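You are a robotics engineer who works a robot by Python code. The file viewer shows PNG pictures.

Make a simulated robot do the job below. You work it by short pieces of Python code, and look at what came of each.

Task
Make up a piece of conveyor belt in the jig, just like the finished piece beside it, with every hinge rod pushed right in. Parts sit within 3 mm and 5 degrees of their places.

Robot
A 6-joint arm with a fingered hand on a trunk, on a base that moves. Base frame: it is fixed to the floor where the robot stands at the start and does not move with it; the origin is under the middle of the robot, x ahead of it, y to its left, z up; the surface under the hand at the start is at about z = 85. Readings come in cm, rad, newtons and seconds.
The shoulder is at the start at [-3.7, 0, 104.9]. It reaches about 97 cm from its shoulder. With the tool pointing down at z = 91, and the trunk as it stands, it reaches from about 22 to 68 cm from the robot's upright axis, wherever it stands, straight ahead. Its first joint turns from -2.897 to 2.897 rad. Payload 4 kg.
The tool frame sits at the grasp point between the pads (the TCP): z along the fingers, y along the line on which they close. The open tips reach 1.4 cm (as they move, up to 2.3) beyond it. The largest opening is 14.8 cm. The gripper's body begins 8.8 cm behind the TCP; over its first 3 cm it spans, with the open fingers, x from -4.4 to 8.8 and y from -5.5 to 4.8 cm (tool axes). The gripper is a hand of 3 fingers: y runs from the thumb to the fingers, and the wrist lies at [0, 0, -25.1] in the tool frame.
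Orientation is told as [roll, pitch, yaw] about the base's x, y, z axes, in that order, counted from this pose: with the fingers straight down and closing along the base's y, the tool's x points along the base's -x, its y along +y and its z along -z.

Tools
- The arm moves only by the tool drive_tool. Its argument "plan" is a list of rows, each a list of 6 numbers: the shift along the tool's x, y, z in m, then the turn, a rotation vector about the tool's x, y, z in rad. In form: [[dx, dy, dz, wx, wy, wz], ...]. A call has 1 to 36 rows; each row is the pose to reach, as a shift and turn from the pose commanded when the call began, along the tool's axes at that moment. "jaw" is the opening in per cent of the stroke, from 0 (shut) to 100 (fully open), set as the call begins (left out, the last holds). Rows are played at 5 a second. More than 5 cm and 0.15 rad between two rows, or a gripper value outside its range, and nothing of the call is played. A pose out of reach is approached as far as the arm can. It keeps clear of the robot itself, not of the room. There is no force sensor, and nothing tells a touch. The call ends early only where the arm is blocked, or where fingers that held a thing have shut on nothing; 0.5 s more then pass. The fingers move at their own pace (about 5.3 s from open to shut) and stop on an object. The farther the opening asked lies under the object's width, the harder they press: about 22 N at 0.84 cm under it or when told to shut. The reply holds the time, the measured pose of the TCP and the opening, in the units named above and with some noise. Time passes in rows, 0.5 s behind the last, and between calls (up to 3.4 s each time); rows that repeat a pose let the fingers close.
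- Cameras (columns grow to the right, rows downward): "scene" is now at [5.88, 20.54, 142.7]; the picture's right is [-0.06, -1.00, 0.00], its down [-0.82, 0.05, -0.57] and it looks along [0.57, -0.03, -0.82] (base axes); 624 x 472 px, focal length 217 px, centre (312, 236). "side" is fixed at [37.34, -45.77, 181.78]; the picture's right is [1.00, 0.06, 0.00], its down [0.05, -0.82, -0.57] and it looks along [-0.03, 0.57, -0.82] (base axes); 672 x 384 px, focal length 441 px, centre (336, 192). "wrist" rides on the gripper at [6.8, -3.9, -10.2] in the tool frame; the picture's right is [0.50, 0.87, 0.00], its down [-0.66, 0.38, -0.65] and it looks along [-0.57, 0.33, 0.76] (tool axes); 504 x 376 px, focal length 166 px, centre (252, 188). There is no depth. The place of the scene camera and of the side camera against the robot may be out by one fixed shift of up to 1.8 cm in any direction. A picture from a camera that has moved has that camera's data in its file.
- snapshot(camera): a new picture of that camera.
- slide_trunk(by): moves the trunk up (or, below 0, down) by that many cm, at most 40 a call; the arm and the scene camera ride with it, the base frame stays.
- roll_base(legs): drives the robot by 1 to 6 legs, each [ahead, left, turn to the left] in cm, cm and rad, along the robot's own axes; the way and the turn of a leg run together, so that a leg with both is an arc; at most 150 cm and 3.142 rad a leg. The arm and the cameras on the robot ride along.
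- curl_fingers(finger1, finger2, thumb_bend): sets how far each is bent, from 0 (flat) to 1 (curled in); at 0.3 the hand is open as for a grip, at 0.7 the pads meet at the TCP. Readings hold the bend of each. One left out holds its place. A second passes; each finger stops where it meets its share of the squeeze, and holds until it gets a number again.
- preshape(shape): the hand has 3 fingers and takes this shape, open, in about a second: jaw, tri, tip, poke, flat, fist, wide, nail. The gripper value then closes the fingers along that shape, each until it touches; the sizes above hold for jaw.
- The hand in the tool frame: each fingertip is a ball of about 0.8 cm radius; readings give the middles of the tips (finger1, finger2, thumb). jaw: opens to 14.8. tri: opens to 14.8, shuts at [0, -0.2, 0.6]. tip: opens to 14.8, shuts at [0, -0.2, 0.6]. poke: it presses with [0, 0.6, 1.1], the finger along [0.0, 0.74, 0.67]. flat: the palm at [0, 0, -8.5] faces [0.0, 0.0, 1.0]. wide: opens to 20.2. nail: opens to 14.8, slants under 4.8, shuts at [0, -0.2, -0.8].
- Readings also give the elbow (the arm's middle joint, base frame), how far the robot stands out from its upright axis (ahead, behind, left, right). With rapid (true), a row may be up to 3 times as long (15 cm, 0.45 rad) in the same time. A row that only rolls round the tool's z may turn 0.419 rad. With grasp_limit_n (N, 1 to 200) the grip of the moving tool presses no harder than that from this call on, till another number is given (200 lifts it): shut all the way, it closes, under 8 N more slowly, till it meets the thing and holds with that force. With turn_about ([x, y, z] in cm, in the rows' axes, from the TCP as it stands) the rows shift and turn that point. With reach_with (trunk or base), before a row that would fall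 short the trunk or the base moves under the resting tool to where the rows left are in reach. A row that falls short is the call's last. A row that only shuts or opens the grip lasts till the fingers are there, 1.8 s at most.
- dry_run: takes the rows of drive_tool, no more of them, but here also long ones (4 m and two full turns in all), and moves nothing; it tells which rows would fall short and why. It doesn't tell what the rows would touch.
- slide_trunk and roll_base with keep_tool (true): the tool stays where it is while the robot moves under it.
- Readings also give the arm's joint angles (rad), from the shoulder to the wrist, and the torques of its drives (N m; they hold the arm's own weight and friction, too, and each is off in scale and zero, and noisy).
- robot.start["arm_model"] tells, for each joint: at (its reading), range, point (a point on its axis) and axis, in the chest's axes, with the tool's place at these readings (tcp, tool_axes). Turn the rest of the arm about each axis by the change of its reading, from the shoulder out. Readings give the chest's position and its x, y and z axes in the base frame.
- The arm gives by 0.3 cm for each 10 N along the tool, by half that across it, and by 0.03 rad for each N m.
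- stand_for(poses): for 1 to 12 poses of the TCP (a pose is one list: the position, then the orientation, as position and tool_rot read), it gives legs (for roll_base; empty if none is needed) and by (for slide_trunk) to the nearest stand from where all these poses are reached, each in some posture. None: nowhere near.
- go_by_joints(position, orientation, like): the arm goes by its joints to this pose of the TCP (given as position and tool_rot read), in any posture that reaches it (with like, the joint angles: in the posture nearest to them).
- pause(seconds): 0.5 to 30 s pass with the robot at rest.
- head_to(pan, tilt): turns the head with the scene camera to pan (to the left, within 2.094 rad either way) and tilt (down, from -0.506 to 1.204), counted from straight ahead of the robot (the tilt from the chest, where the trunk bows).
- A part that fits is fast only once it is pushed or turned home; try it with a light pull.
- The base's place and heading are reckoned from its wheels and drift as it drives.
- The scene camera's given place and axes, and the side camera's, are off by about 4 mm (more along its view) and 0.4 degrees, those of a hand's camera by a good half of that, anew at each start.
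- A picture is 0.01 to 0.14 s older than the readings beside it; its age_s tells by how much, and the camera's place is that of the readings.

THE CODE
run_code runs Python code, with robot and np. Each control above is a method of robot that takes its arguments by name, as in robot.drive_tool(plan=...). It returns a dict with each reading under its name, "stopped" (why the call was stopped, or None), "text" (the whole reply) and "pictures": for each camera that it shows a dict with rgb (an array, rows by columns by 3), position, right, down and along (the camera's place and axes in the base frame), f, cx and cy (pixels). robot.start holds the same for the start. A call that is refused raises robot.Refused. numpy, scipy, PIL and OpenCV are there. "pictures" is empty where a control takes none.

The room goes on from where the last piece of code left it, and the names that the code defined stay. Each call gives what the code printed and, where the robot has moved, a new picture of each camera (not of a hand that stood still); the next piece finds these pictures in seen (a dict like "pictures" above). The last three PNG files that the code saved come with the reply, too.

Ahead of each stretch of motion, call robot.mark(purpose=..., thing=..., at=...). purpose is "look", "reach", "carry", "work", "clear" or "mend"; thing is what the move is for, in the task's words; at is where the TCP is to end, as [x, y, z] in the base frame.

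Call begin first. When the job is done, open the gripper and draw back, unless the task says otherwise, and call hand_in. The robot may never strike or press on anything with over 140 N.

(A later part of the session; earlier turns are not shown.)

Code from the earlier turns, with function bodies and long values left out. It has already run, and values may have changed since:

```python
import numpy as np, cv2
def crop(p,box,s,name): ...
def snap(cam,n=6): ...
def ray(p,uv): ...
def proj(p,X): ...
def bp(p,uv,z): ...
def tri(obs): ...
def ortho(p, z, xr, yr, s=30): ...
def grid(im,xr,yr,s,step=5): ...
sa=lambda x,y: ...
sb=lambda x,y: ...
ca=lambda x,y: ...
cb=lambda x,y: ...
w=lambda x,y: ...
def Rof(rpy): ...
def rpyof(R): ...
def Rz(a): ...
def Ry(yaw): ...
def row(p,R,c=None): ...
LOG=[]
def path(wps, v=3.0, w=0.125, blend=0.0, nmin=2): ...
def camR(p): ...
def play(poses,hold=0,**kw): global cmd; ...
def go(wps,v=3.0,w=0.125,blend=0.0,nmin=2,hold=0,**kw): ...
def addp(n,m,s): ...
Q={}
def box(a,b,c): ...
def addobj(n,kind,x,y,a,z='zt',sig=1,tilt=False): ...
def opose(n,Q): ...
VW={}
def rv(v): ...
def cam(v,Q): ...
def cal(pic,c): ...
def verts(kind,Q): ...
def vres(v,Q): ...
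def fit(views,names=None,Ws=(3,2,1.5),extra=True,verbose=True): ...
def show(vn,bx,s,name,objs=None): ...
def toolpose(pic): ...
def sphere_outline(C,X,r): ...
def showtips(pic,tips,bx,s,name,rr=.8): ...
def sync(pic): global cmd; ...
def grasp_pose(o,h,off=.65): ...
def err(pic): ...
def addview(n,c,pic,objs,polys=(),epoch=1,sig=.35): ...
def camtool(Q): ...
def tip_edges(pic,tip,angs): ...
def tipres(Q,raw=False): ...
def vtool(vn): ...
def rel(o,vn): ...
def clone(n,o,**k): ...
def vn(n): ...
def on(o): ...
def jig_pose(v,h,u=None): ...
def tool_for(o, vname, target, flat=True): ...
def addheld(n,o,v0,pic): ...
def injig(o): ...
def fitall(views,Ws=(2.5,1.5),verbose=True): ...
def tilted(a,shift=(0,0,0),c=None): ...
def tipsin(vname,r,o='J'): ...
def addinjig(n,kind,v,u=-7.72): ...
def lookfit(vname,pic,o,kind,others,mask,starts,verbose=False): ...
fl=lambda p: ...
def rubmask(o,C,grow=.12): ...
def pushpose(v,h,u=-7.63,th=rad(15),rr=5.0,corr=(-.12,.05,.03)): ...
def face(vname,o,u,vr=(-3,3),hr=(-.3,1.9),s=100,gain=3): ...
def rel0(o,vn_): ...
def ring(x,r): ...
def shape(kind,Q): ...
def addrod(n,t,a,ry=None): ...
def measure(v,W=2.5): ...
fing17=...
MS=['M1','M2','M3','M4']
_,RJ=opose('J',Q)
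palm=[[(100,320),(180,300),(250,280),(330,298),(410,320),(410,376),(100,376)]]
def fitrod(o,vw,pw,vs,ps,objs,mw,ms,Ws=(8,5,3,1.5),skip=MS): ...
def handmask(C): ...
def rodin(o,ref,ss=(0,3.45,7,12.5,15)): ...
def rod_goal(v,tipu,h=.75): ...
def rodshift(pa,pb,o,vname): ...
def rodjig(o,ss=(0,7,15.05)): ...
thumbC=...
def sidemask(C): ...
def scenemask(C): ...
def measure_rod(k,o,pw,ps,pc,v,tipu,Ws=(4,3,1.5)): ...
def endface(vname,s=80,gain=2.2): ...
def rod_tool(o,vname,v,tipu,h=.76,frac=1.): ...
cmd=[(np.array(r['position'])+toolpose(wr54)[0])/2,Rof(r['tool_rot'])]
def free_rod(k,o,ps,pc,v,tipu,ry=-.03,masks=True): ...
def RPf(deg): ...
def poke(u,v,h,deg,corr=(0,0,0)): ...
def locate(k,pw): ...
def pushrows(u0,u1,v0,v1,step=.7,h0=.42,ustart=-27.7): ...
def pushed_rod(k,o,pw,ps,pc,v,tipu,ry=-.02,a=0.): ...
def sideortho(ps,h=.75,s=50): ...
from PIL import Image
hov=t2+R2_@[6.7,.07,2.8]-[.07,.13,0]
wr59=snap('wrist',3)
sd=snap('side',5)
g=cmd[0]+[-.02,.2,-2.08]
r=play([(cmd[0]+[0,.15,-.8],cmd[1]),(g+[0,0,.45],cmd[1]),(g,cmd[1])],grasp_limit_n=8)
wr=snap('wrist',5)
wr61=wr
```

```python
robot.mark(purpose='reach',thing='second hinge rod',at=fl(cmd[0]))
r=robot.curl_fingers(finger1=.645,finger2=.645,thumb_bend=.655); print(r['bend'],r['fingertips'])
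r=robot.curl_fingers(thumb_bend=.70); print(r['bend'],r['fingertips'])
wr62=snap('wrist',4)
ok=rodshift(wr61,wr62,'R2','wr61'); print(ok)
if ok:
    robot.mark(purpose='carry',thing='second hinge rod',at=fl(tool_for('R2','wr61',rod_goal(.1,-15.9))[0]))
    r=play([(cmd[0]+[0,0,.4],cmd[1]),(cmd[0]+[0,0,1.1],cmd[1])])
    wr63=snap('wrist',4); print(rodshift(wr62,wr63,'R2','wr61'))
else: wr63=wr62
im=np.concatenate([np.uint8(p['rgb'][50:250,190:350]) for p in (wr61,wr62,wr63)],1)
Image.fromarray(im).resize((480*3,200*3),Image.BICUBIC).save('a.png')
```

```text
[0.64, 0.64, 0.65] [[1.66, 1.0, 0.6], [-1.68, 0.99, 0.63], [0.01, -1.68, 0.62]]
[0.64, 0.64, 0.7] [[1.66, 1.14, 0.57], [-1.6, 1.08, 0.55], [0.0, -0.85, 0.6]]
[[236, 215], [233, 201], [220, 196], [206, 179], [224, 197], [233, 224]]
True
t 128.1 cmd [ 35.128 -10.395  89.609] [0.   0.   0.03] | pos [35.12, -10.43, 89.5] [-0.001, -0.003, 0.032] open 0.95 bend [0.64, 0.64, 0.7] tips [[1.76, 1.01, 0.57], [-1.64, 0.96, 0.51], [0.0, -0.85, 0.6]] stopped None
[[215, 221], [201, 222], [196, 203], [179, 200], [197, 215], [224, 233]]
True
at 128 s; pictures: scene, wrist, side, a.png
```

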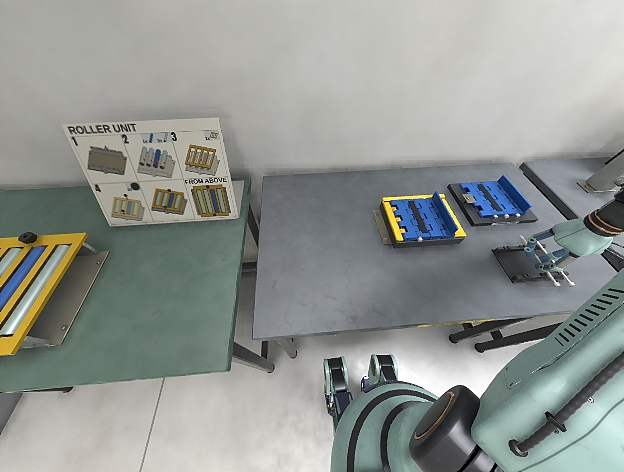

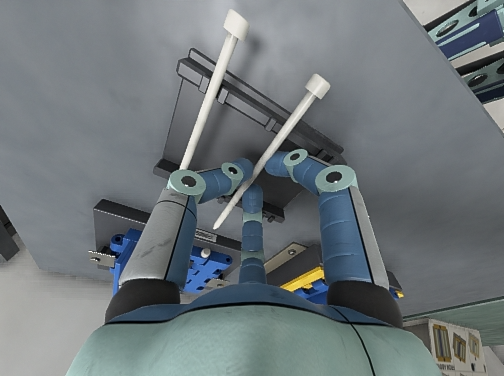

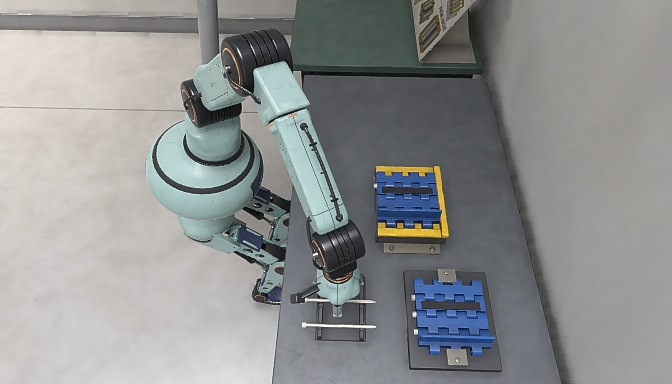

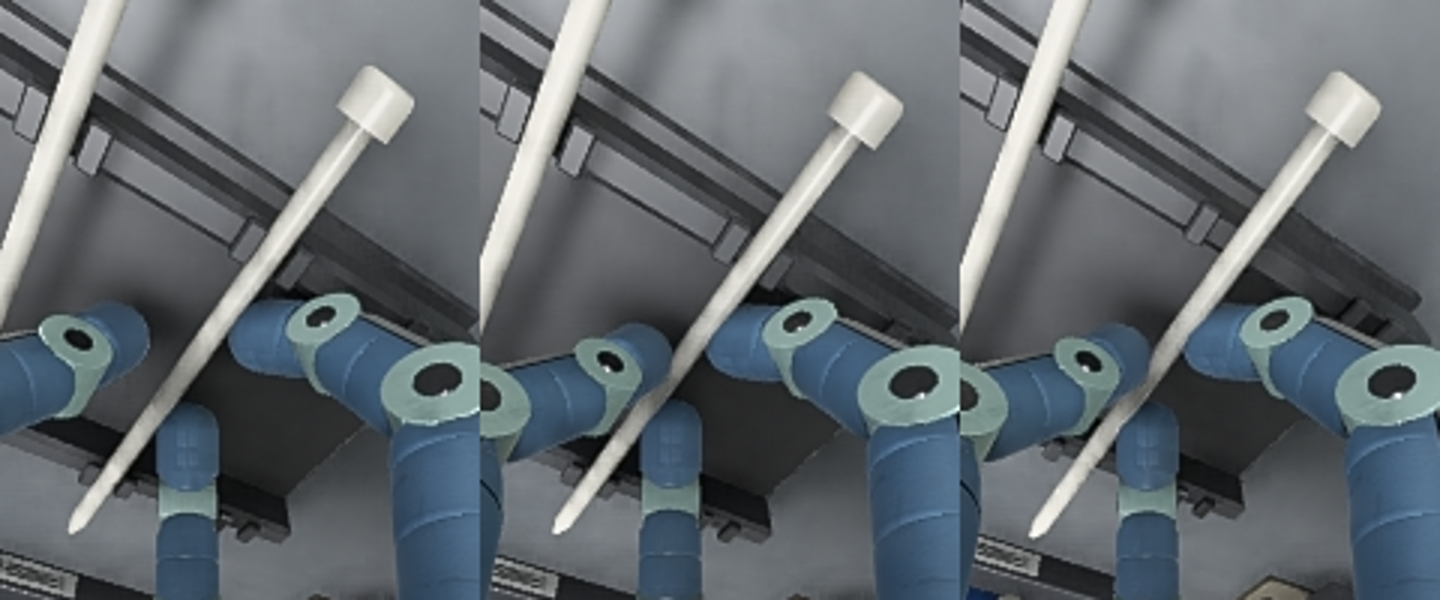

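```python
sd=snap('side',5); sc=snap('scene',4)
t2,_=opose('R2',Q)
addrod('H2r',t2+[0,.15,1.1],Q['R2a'],0.)
addview('wr63','w',wr63,['H2r','R3']+MS+['J'],thumbC+palm+fing17[1:] if False else thumbC+palm); VW['wr63']['skip']=MS+['J']
addview('sd63','s',sd,['H2r','R3'],sidemask(cal(sd,'s')))
fit(['wr63','sd63'],vn('wr63')+on('H2r'),Ws=(4,3,1.5),extra=False)
rel0('H2r','wr63'); print('true-cmd',vtool('wr63')[0]-cmd[0]); err(wr63)
print([n for n in VW if 'H1' in VW[n]['objs']])
rel0('H1f','wr48')
show('wr63',(120,0,400,300),4,'a.png',['H2r','R3']); show('sd63',(280,270,400,350),10,'b.png')
g=rod_tool('H2r','wr63',.1,-15.9,.78,1.); print(g[0],rpyof(g[1]))
g=tool_for('H2r','wr63',rod_goal(.1,-15.9)); print(g[0],rpyof(g[1]))
```

```text
wr63 [('H2r', 97, 0.39), ('R3', 88, 0.37)]
sd63 [('H2r', 24, 0.8), ('R3', 85, 0.16)]
H2rx=28.465(0.011)  H2ry=-10.642(0.041)  H2ra=0.030(0.003)  H2rz=89.180(0.115)  H2rrx=0.0000(0.0000)  H2rry=0.005(0.008)
tcp in H2r [6.673 0.005 0.468] rot [-0.004 -0.009  0.   ]
true-cmd [ 0.009 -0.042  0.005]
err [0.112 0.002 0.087] [-0.003 -0.004  0.001]
['wr40', 'wr41', 'wr42', 'sd42', 'wr43', 'sd43', 'wr45', 'sd45', 'sd48', 'wr50', 'sd50', 'sc50', 'wr51', 'sd51', 'sc51', 'wr52', 'sd52', 'sc52', 'wr53', 'sd53', 'sc53', 'sd54', 'sc54', 'wr56', 'sd56', 'sc56']
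tcp in H1f [ 7.097 -0.068  0.65 ] rot [-0.004 -0.002  0.002]
[34.493 16.685 90.244] [ 0.    -0.005  0.031]
[34.495 16.685 90.18 ] [0.    0.    0.031]
at 128 s; pictures: a.png, b.png
```

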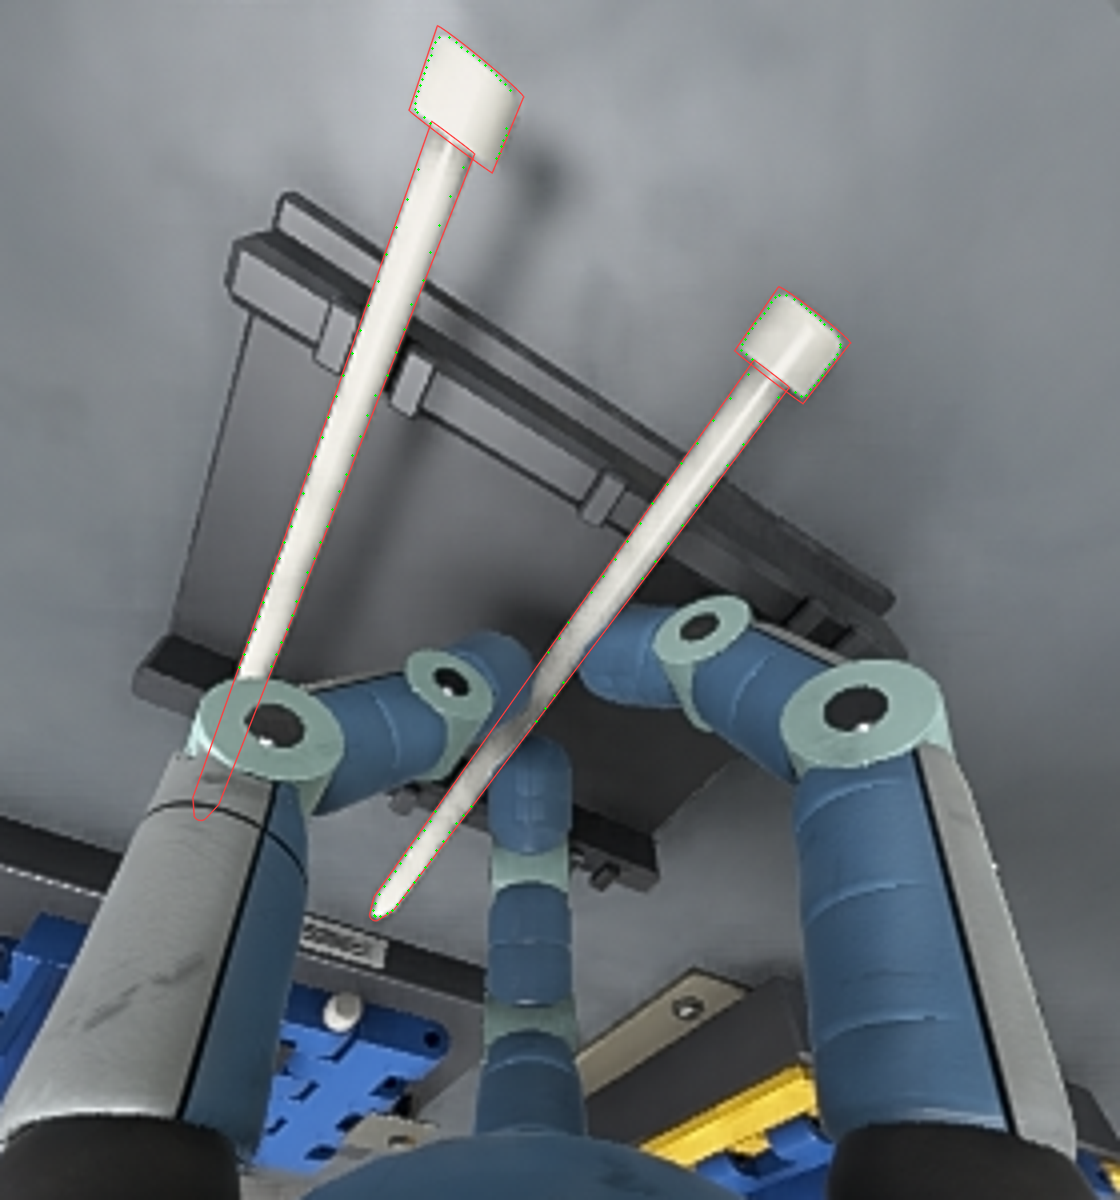

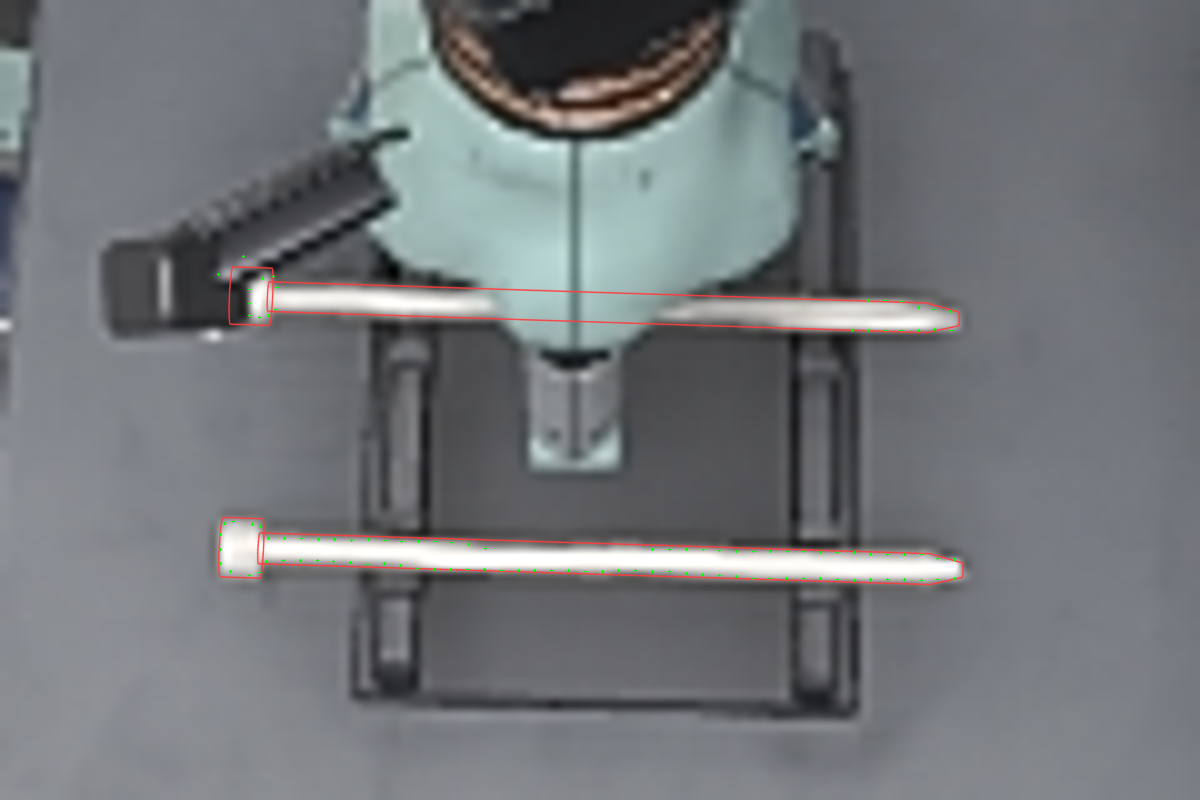

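```python
g=(np.array([34.49,16.66,90.26]),Ry(.031))
robot.mark(purpose='carry',thing='second hinge rod',at=fl(g[0]))
r=go([(cmd[0]+[-.7,3,1.2],cmd[1]),(g[0]+[-.5,-2,.3],g[1]),g],v=2.5,blend=.6)
wr=snap('wrist',5); sd=snap('side',5); sc=snap('scene',5); wr64=wr
tip,dr=measure_rod(64,'H2',wr,sd,sc,.1,-15.9)
print('true-cmd',vtool('wr64')[0]-cmd[0]); err(wr)
show('wr64',(120,60,360,280),5,'a.png',['H2'])
Image.fromarray(endface('wr64')).save('b.png')
show('sd64',(300,160,400,230),7,'c1.png',['H2']); show('sc64',(410,220,510,290),7,'c2.png',['H2'])
Image.fromarray(np.concatenate([np.array(Image.open(n)) for n in ('c1.png','c2.png')],1)).save('c.png')
for n in 'ab': Image.open(n+'.png').copy().save(n+'.png')
```

```text
t 131.1 cmd [34.49 16.66 90.26] [0.    0.    0.031] | pos [34.46, 16.68, 90.1] [0.002, -0.003, 0.032] open 0.95 bend [0.64, 0.64, 0.7] tips [[1.76, 1.01, 0.57], [-1.64, 0.96, 0.51], [0.0, -0.85, 0.6]] stopped None
wr64 [('M1', 8, 0.42), ('M2', 10, 0.29), ('M3', 3, 0.68), ('M4', 19, 0.54), ('J', 77, 0.32), ('H2', 97, 0.46)]
sd64 [('H2', 26, 0.18)]
sc64 [('M1', 16, 0.42), ('M2', 5, 0.34), ('M3', 3, 0.38), ('M4', 18, 0.33), ('J', 57, 0.15), ('H2', 23, 0.59)]
H2x=27.858(0.020)  H2y=16.548(0.022)  H2a=0.023(0.002)  H2z=89.457(0.042)  H2rx=0.0000(0.0000)  H2ry=-0.012(0.004)
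tcp in H2 [ 6.689 -0.048  0.63 ] rot [0.004 0.009 0.008]
H2 in jig [array([-30.93,   0.22,   0.46]), array([-23.93,   0.16,   0.54]), array([-15.88,   0.1 ,   0.64])] dir [ 1.    -0.008  0.012]
true-cmd [ 0.048 -0.004 -0.092]
err [ 0.062  0.072 -0.046] [ 0.003 -0.003  0.001]
at 131 s; pictures: scene, wrist, side, c.png, a.png, b.png
```

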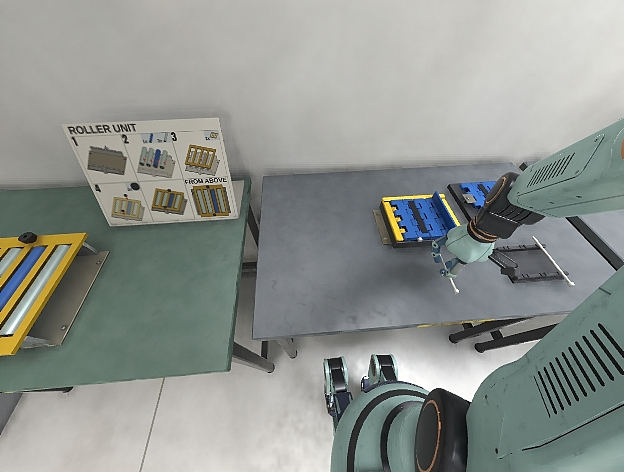

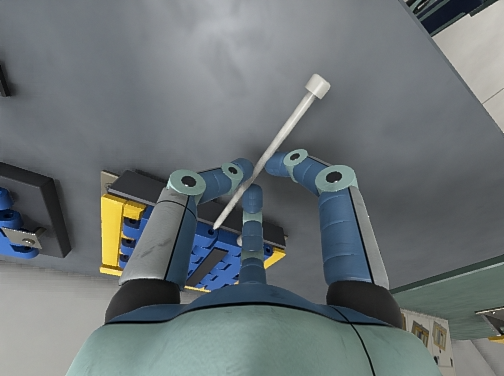

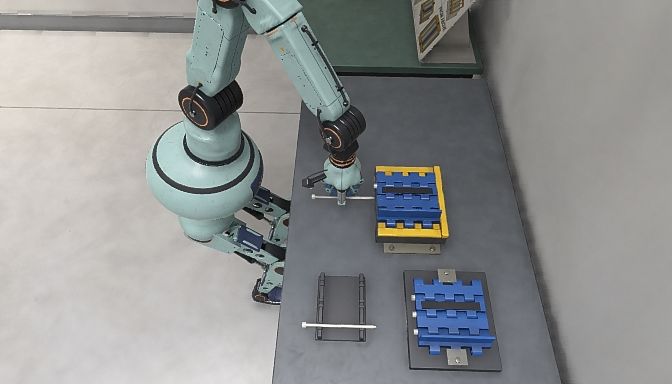

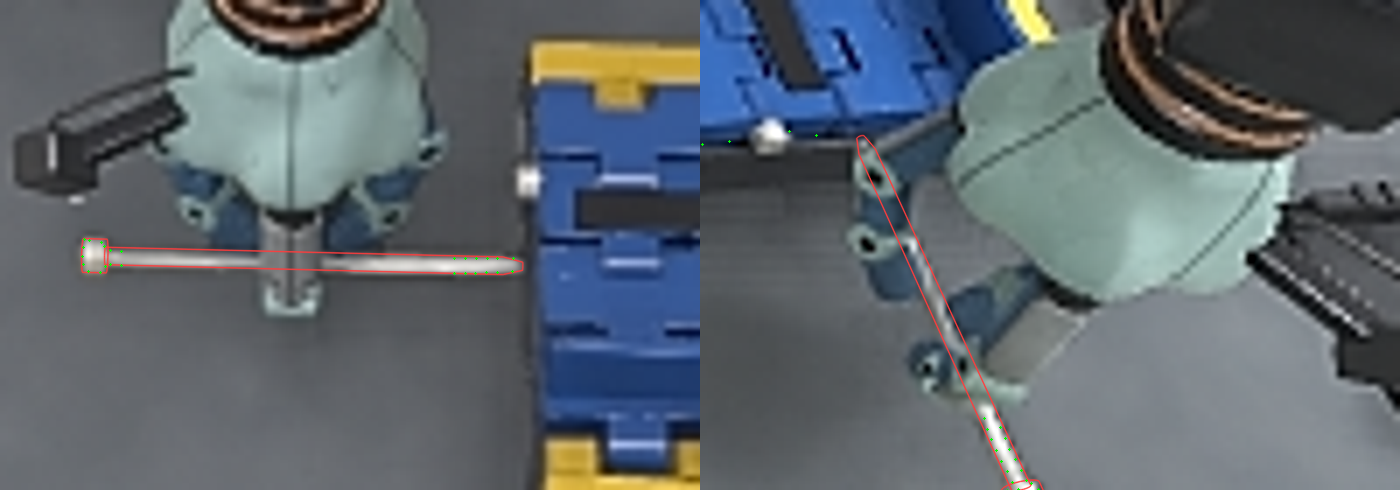

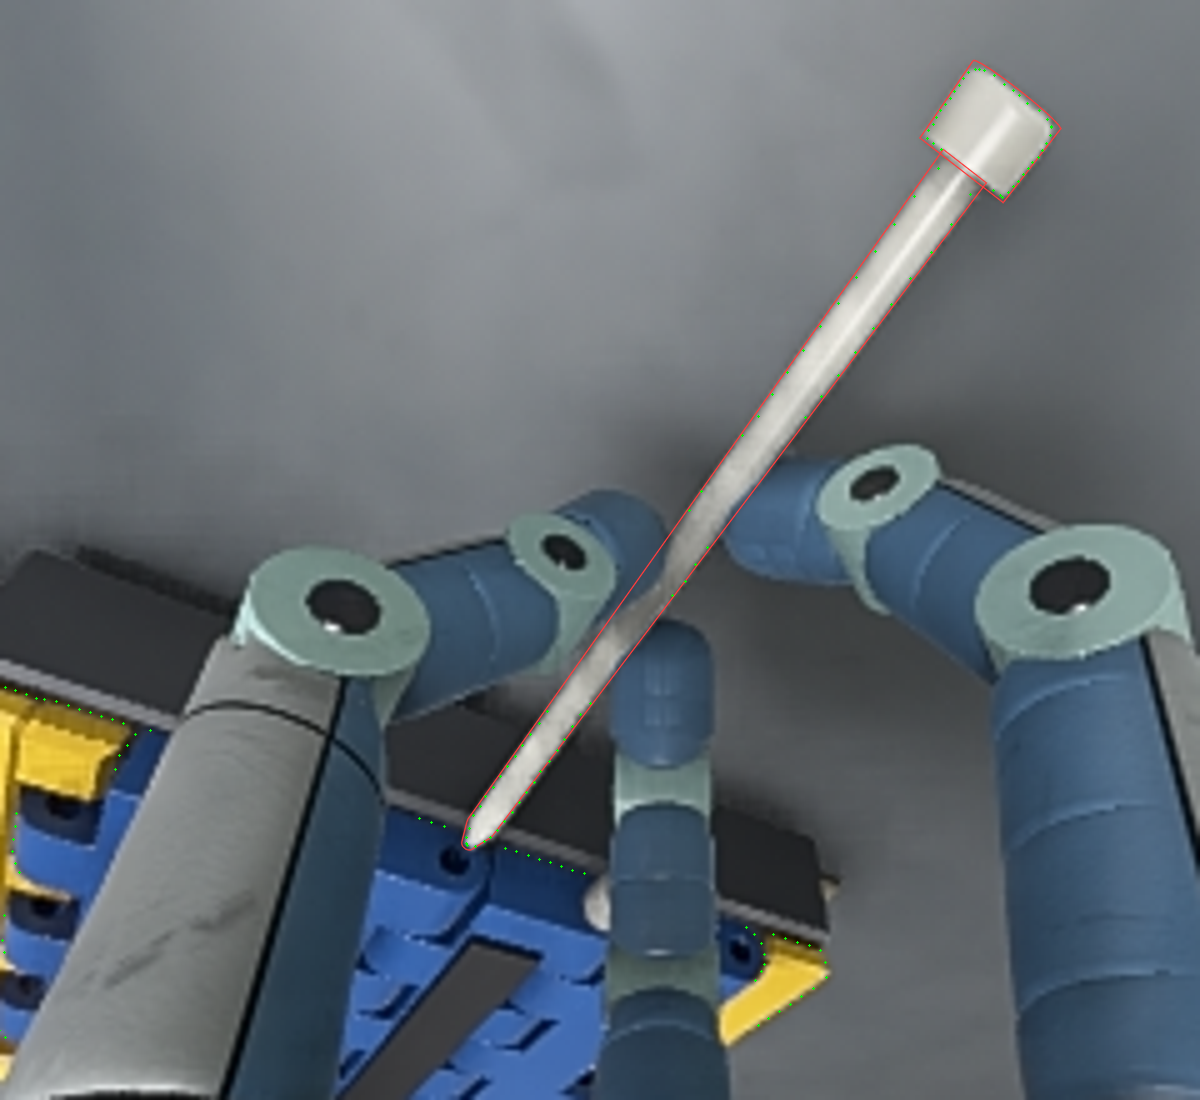

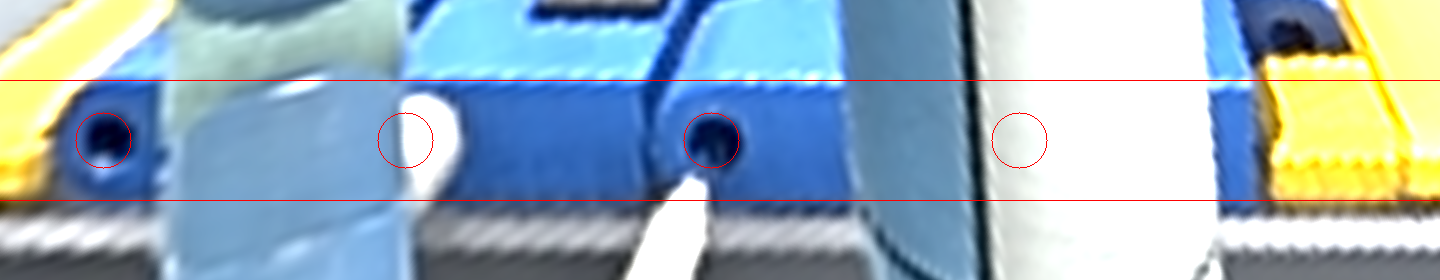

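```python
g=rod_tool('H2','wr64',.09,-15.4,.76,.7); print(g[0],rpyof(g[1]))
robot.mark(purpose='carry',thing='second hinge rod',at=fl(g[0]))
r=go([g],v=.5)
wr=snap('wrist',5); sd=snap('side',5); sc=snap('scene',5); wr65=wr
tip,dr=measure_rod(65,'H2',wr,sd,sc,.09,-15.4)
print('true-cmd',vtool('wr65')[0]-cmd[0]); err(wr); print(r['joint torques'])
show('wr65',(170,190,290,270),10,'a.png',['H2'])
Image.fromarray(endface('wr65')).save('b.png')
```

```text
[34.969 16.618 90.453] [0.    0.008 0.036]
t 132.0 cmd [34.969 16.618 90.453] [0.    0.008 0.036] | pos [35.01, 16.69, 90.35] [0.003, 0.005, 0.039] open 0.95 bend [0.64, 0.64, 0.7] tips [[1.76, 1.01, 0.57], [-1.64, 0.96, 0.51], [0.0, -0.85, 0.6]] stopped None
wr65 [('M1', 14, 0.48), ('M2', 9, 0.23), ('M3', 4, 0.48), ('M4', 23, 0.44), ('J', 80, 0.38), ('H2', 94, 0.41)]
sd65 [('H2', 25, 0.21)]
sc65 [('M1', 16, 0.42), ('M2', 5, 0.35), ('M3', 3, 0.44), ('M4', 17, 0.32), ('J', 55, 0.14), ('H2', 22, 0.38)]
H2x=28.355(0.020)  H2y=16.449(0.022)  H2a=0.031(0.003)  H2z=89.798(0.042)  H2rx=0.0000(0.0000)  H2ry=-0.010(0.006)
tcp in H2 [ 6.688 -0.035  0.562] rot [0.005 0.015 0.009]
H2 in jig [array([-30.43,   0.1 ,   0.8 ]), array([-23.43,   0.1 ,   0.87]), array([-15.38,   0.1 ,   0.95])] dir [ 1.   -0.    0.01]
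true-cmd [ 0.066  0.002 -0.023]
err [0.093 0.103 0.054] [ 0.004 -0.004  0.004]
[1.11, -11.97, 0.23, -5.23, 0.04, 0.02, 0.02]
at 132 s; pictures: scene, wrist, side, a.png, b.png
```

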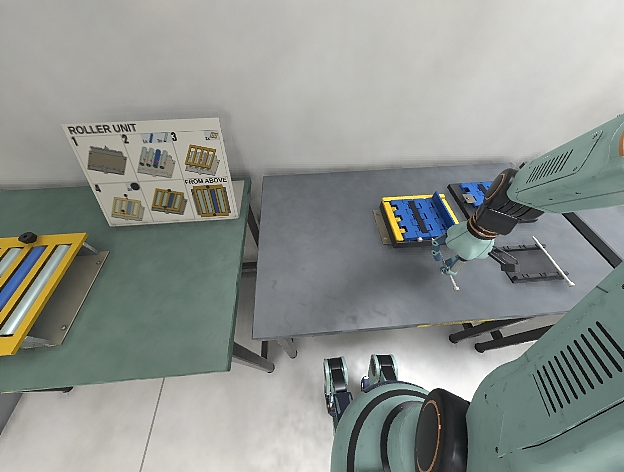

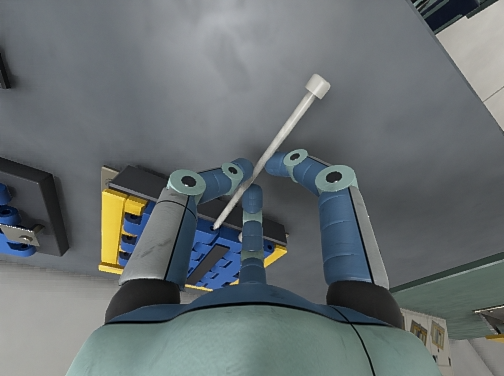

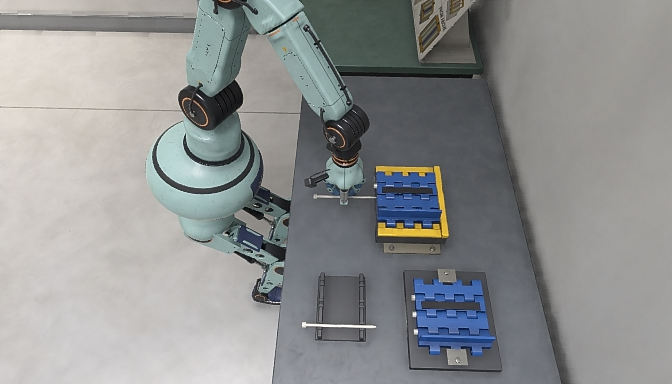

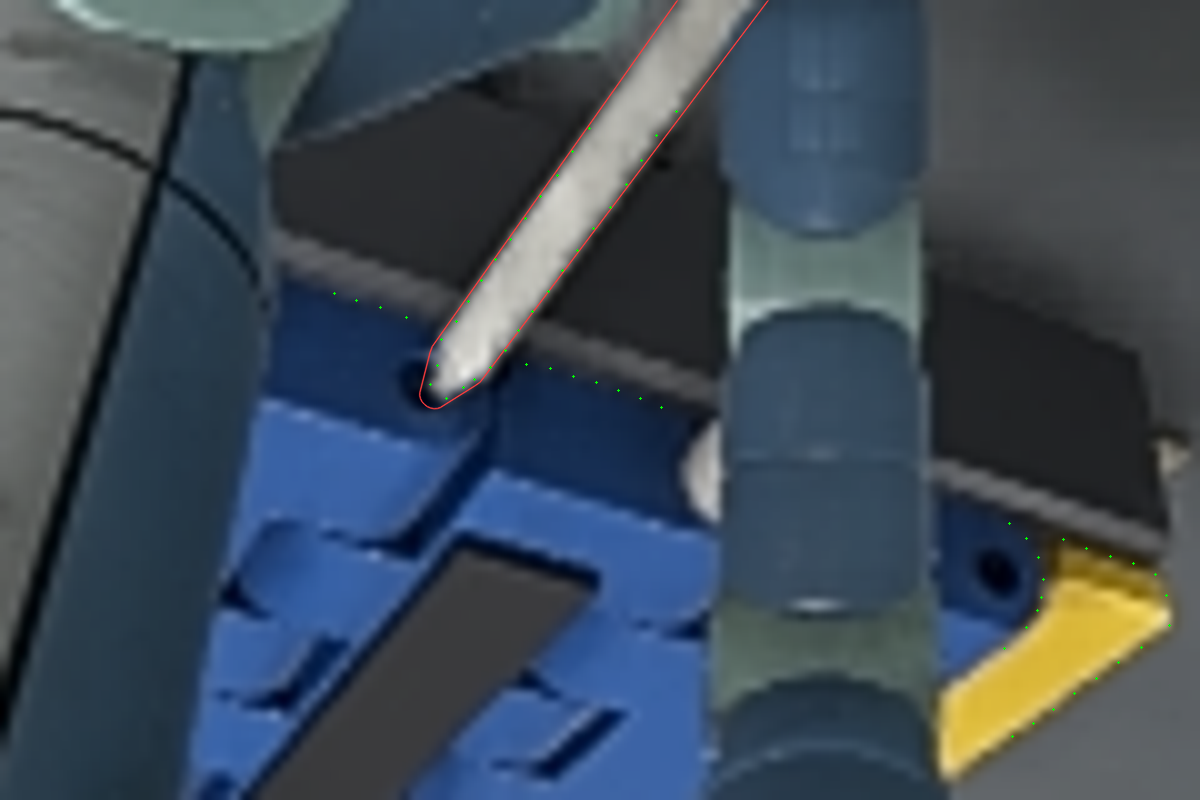

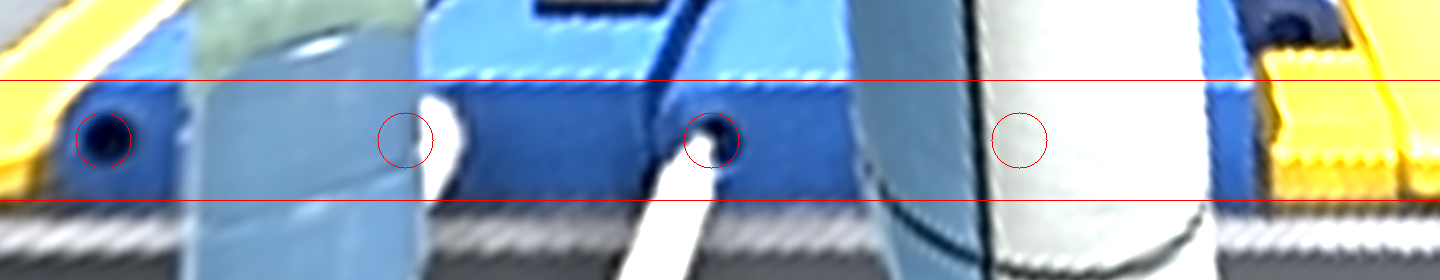

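```python
c0=cmd[0].copy()
robot.mark(purpose='work',thing='second hinge rod',at=fl(c0+RJ@[4.9,-.08,-.1]))
r=play([(c0+RJ@d,cmd[1]) for d in ([.08,-.08,-.1],[.35,-.08,-.1],[.8,-.08,-.1],[1.3,-.08,-.1])])
wr=snap('wrist',5); sd=snap('side',5); sc=snap('scene',5); wr66=wr
tip,dr=measure_rod(66,'H2',wr,sd,sc,.09,-14.1)
print('true-cmd',vtool('wr66')[0]-cmd[0]); err(wr); print(r['joint torques'])
show('wr66',(160,60,360,280),5,'a.png',['H2'])
Image.fromarray(endface('wr66')).save('b.png')
Image.fromarray(sideortho(sd)).save('c.png')
```

```text
t 133.2 cmd [36.27  16.579 90.353] [0.    0.008 0.036] | pos [36.28, 16.58, 90.33] [0.003, 0.005, 0.039] open 0.95 bend [0.64, 0.64, 0.7] tips [[1.76, 1.01, 0.57], [-1.64, 0.96, 0.51], [0.0, -0.85, 0.6]] stopped None
wr66 [('M1', 21, 0.34), ('M2', 7, 0.15), ('M3', 6, 0.43), ('M4', 24, 0.45), ('J', 84, 0.44), ('H2', 86, 0.45)]
sd66 [('H2', 16, 0.48)]
sc66 [('M1', 16, 0.44), ('M2', 5, 0.35), ('M3', 3, 0.4), ('M4', 15, 0.32), ('J', 52, 0.15), ('H2', 21, 0.54)]
H2x=29.592(0.020)  H2y=16.422(0.022)  H2a=0.031(0.005)  H2z=89.748(0.045)  H2rx=0.0000(0.0000)  H2ry=0.001(0.013)
tcp in H2 [ 6.687 -0.036  0.611] rot [0.005 0.004 0.008]
H2 in jig [array([-29.2 ,   0.04,   0.75]), array([-22.2 ,   0.04,   0.74]), array([-14.15,   0.04,   0.73])] dir [ 1.    -0.    -0.001]
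true-cmd [0.007 0.014 0.001]
err [-0.007  0.08  -0.059] [ 0.004 -0.002  0.004]
[1.51, -12.57, 0.25, -5.31, 0.09, -0.04, -0.02]
at 133 s; pictures: scene, wrist, side, a.png, b.png, c.png
```

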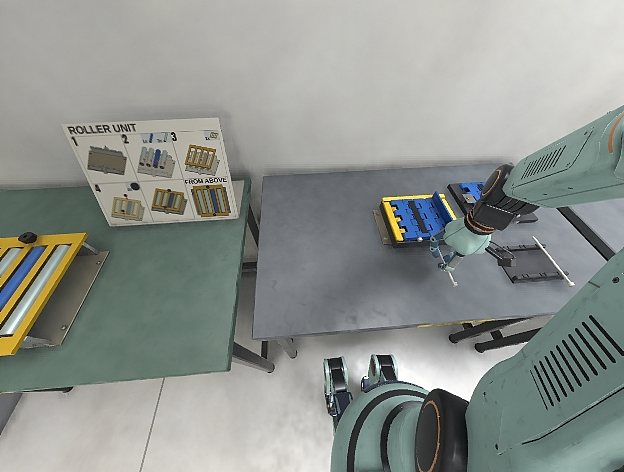

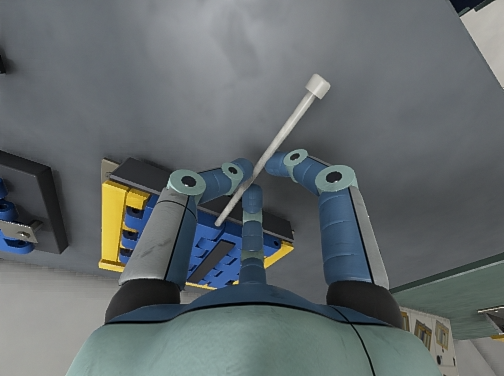

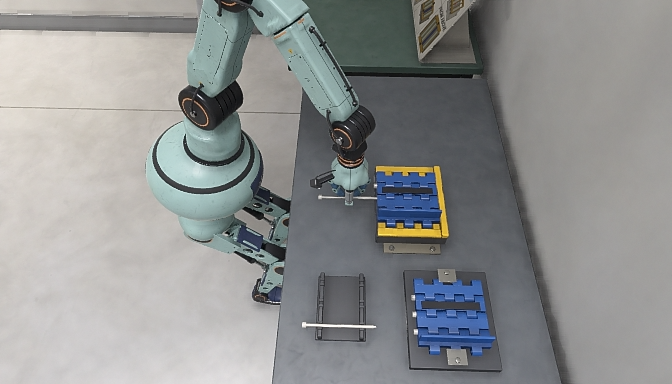

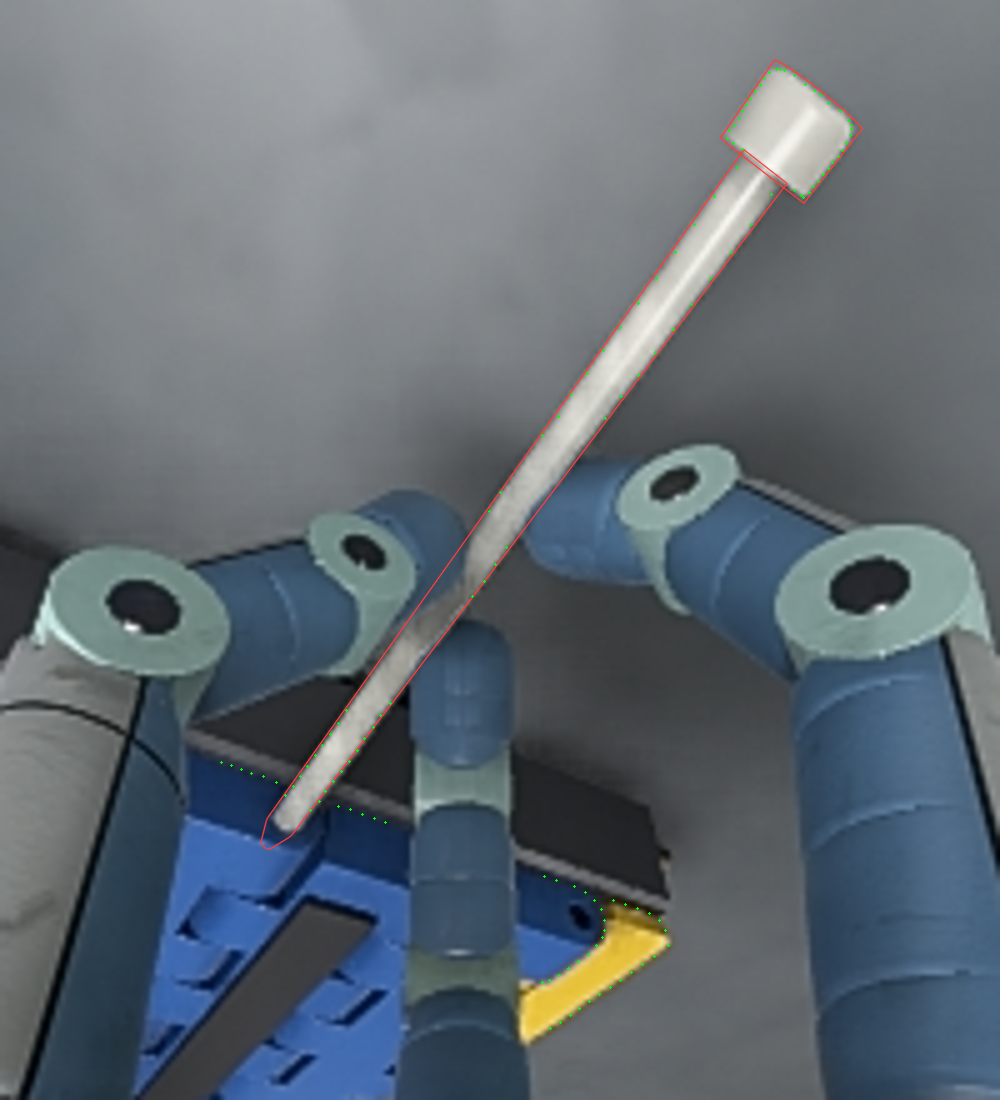

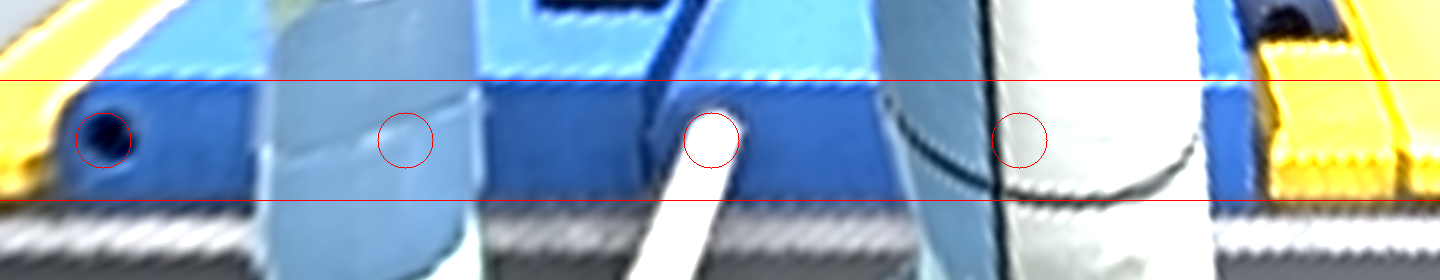

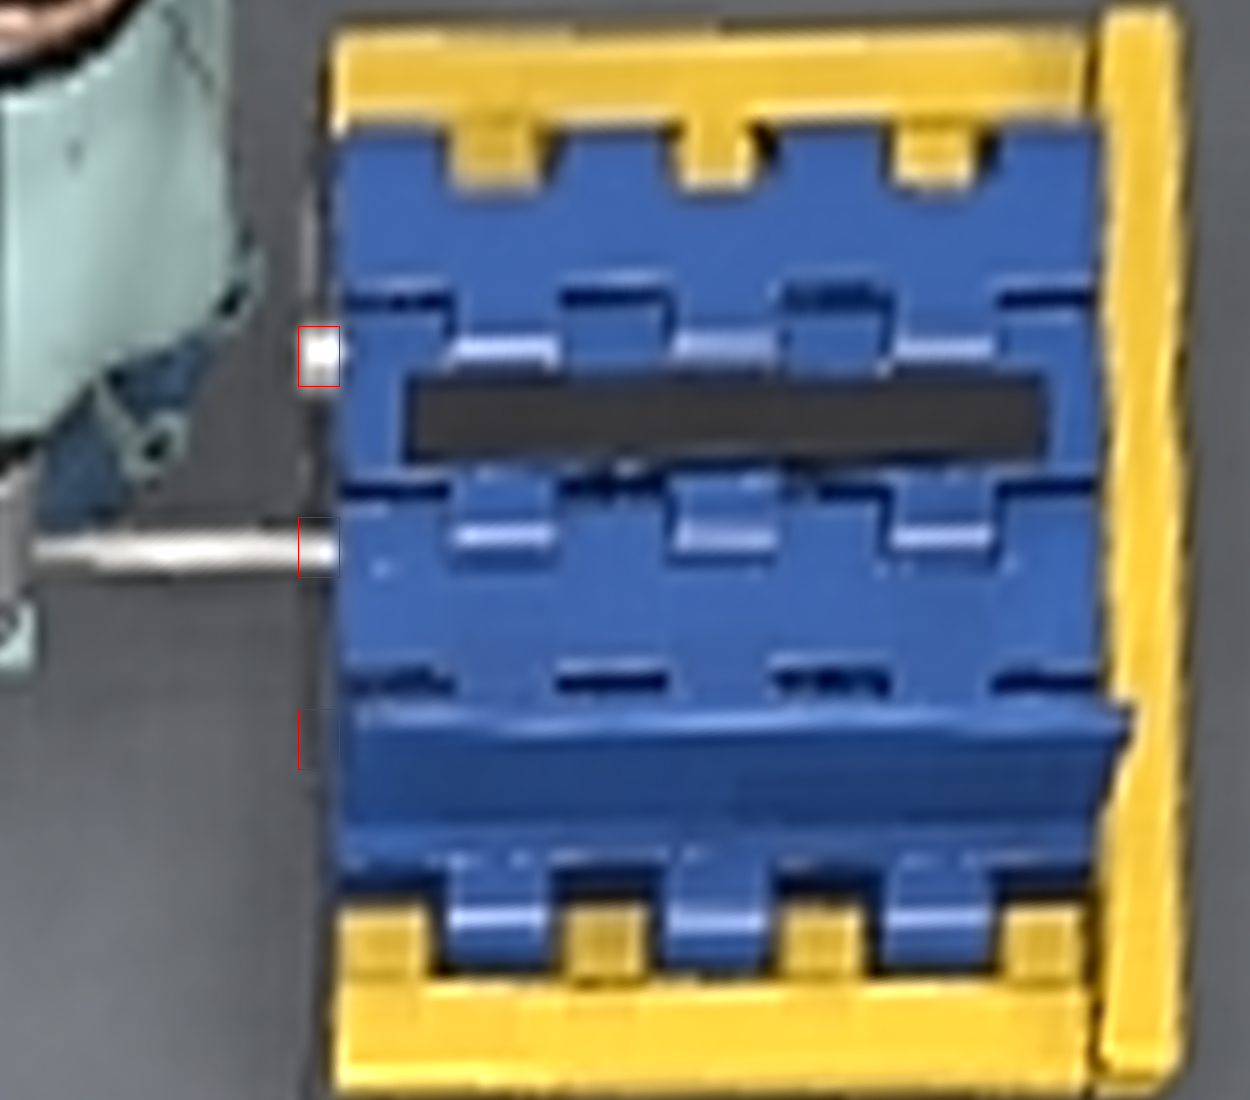

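```python
c0=cmd[0].copy()
robot.mark(purpose='work',thing='second hinge rod',at=fl(c0+RJ@[3.65,.03,0]))
r=play([(c0+RJ@[d,.03,0],cmd[1]) for d in (.4,.9,1.4,1.9,2.4,2.9,3.35,3.65)])
wr=snap('wrist',5); sd=snap('side',5); sc=snap('scene',5); wr67=wr
tip,dr=measure_rod(67,'H2',wr,sd,sc,.07,-10.5)
print('true-cmd',vtool('wr67')[0]-cmd[0]); err(wr); print(r['joint torques']); tipsin('wr67',r)
show('wr67',(160,60,360,280),5,'a.png',['H2'])
Image.fromarray(endface('wr67')).save('b.png')
Image.fromarray(sideortho(sd)).save('c.png')
```

```text
t 135.3 cmd [39.918 16.722 90.353] [0.    0.008 0.036] | pos [39.82, 16.67, 90.39] [0.003, 0.005, 0.039] open 1.06 bend [0.63, 0.65, 0.7] tips [[1.76, 1.01, 0.57], [-1.62, 0.97, 0.57], [0.0, -0.95, 0.66]] stopped None
wr67 [('M1', 37, 0.35), ('M2', 4, 0.12), ('M4', 34, 0.44), ('J', 110, 0.67), ('H2', 68, 0.37)]
sd67 [('H2', 15, 0.54)]
sc67 [('M1', 16, 0.43), ('M2', 4, 0.27), ('M3', 3, 0.42), ('M4', 8, 0.33), ('J', 47, 0.16), ('H2', 24, 0.23)]
H2x=33.237(0.015)  H2y=16.404(0.020)  H2a=0.044(0.005)  H2z=89.687(0.042)  H2rx=0.0000(0.0000)  H2ry=-0.003(0.013)
tcp in H2 [ 6.711 -0.062  0.704] rot [ 0.005  0.007 -0.004]
H2 in jig [array([-25.56,  -0.09,   0.69]), array([-18.56,  -0.  ,   0.71]), array([-10.51,   0.1 ,   0.74])] dir [1.    0.013 0.003]
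true-cmd [ 0.024 -0.084  0.061]
err [ 0.103 -0.112  0.111] [ 0.005 -0.004  0.004]
[1.21, -14.23, 0.43, -5.87, 0.2, -0.31, 0.03]
tips in J [[-20.619   0.928   0.855]
 [-17.239   0.92    0.842]
 [-18.841  -1.015   0.748]]
at 135 s; pictures: scene, wrist, side, a.png, b.png, c.png
```

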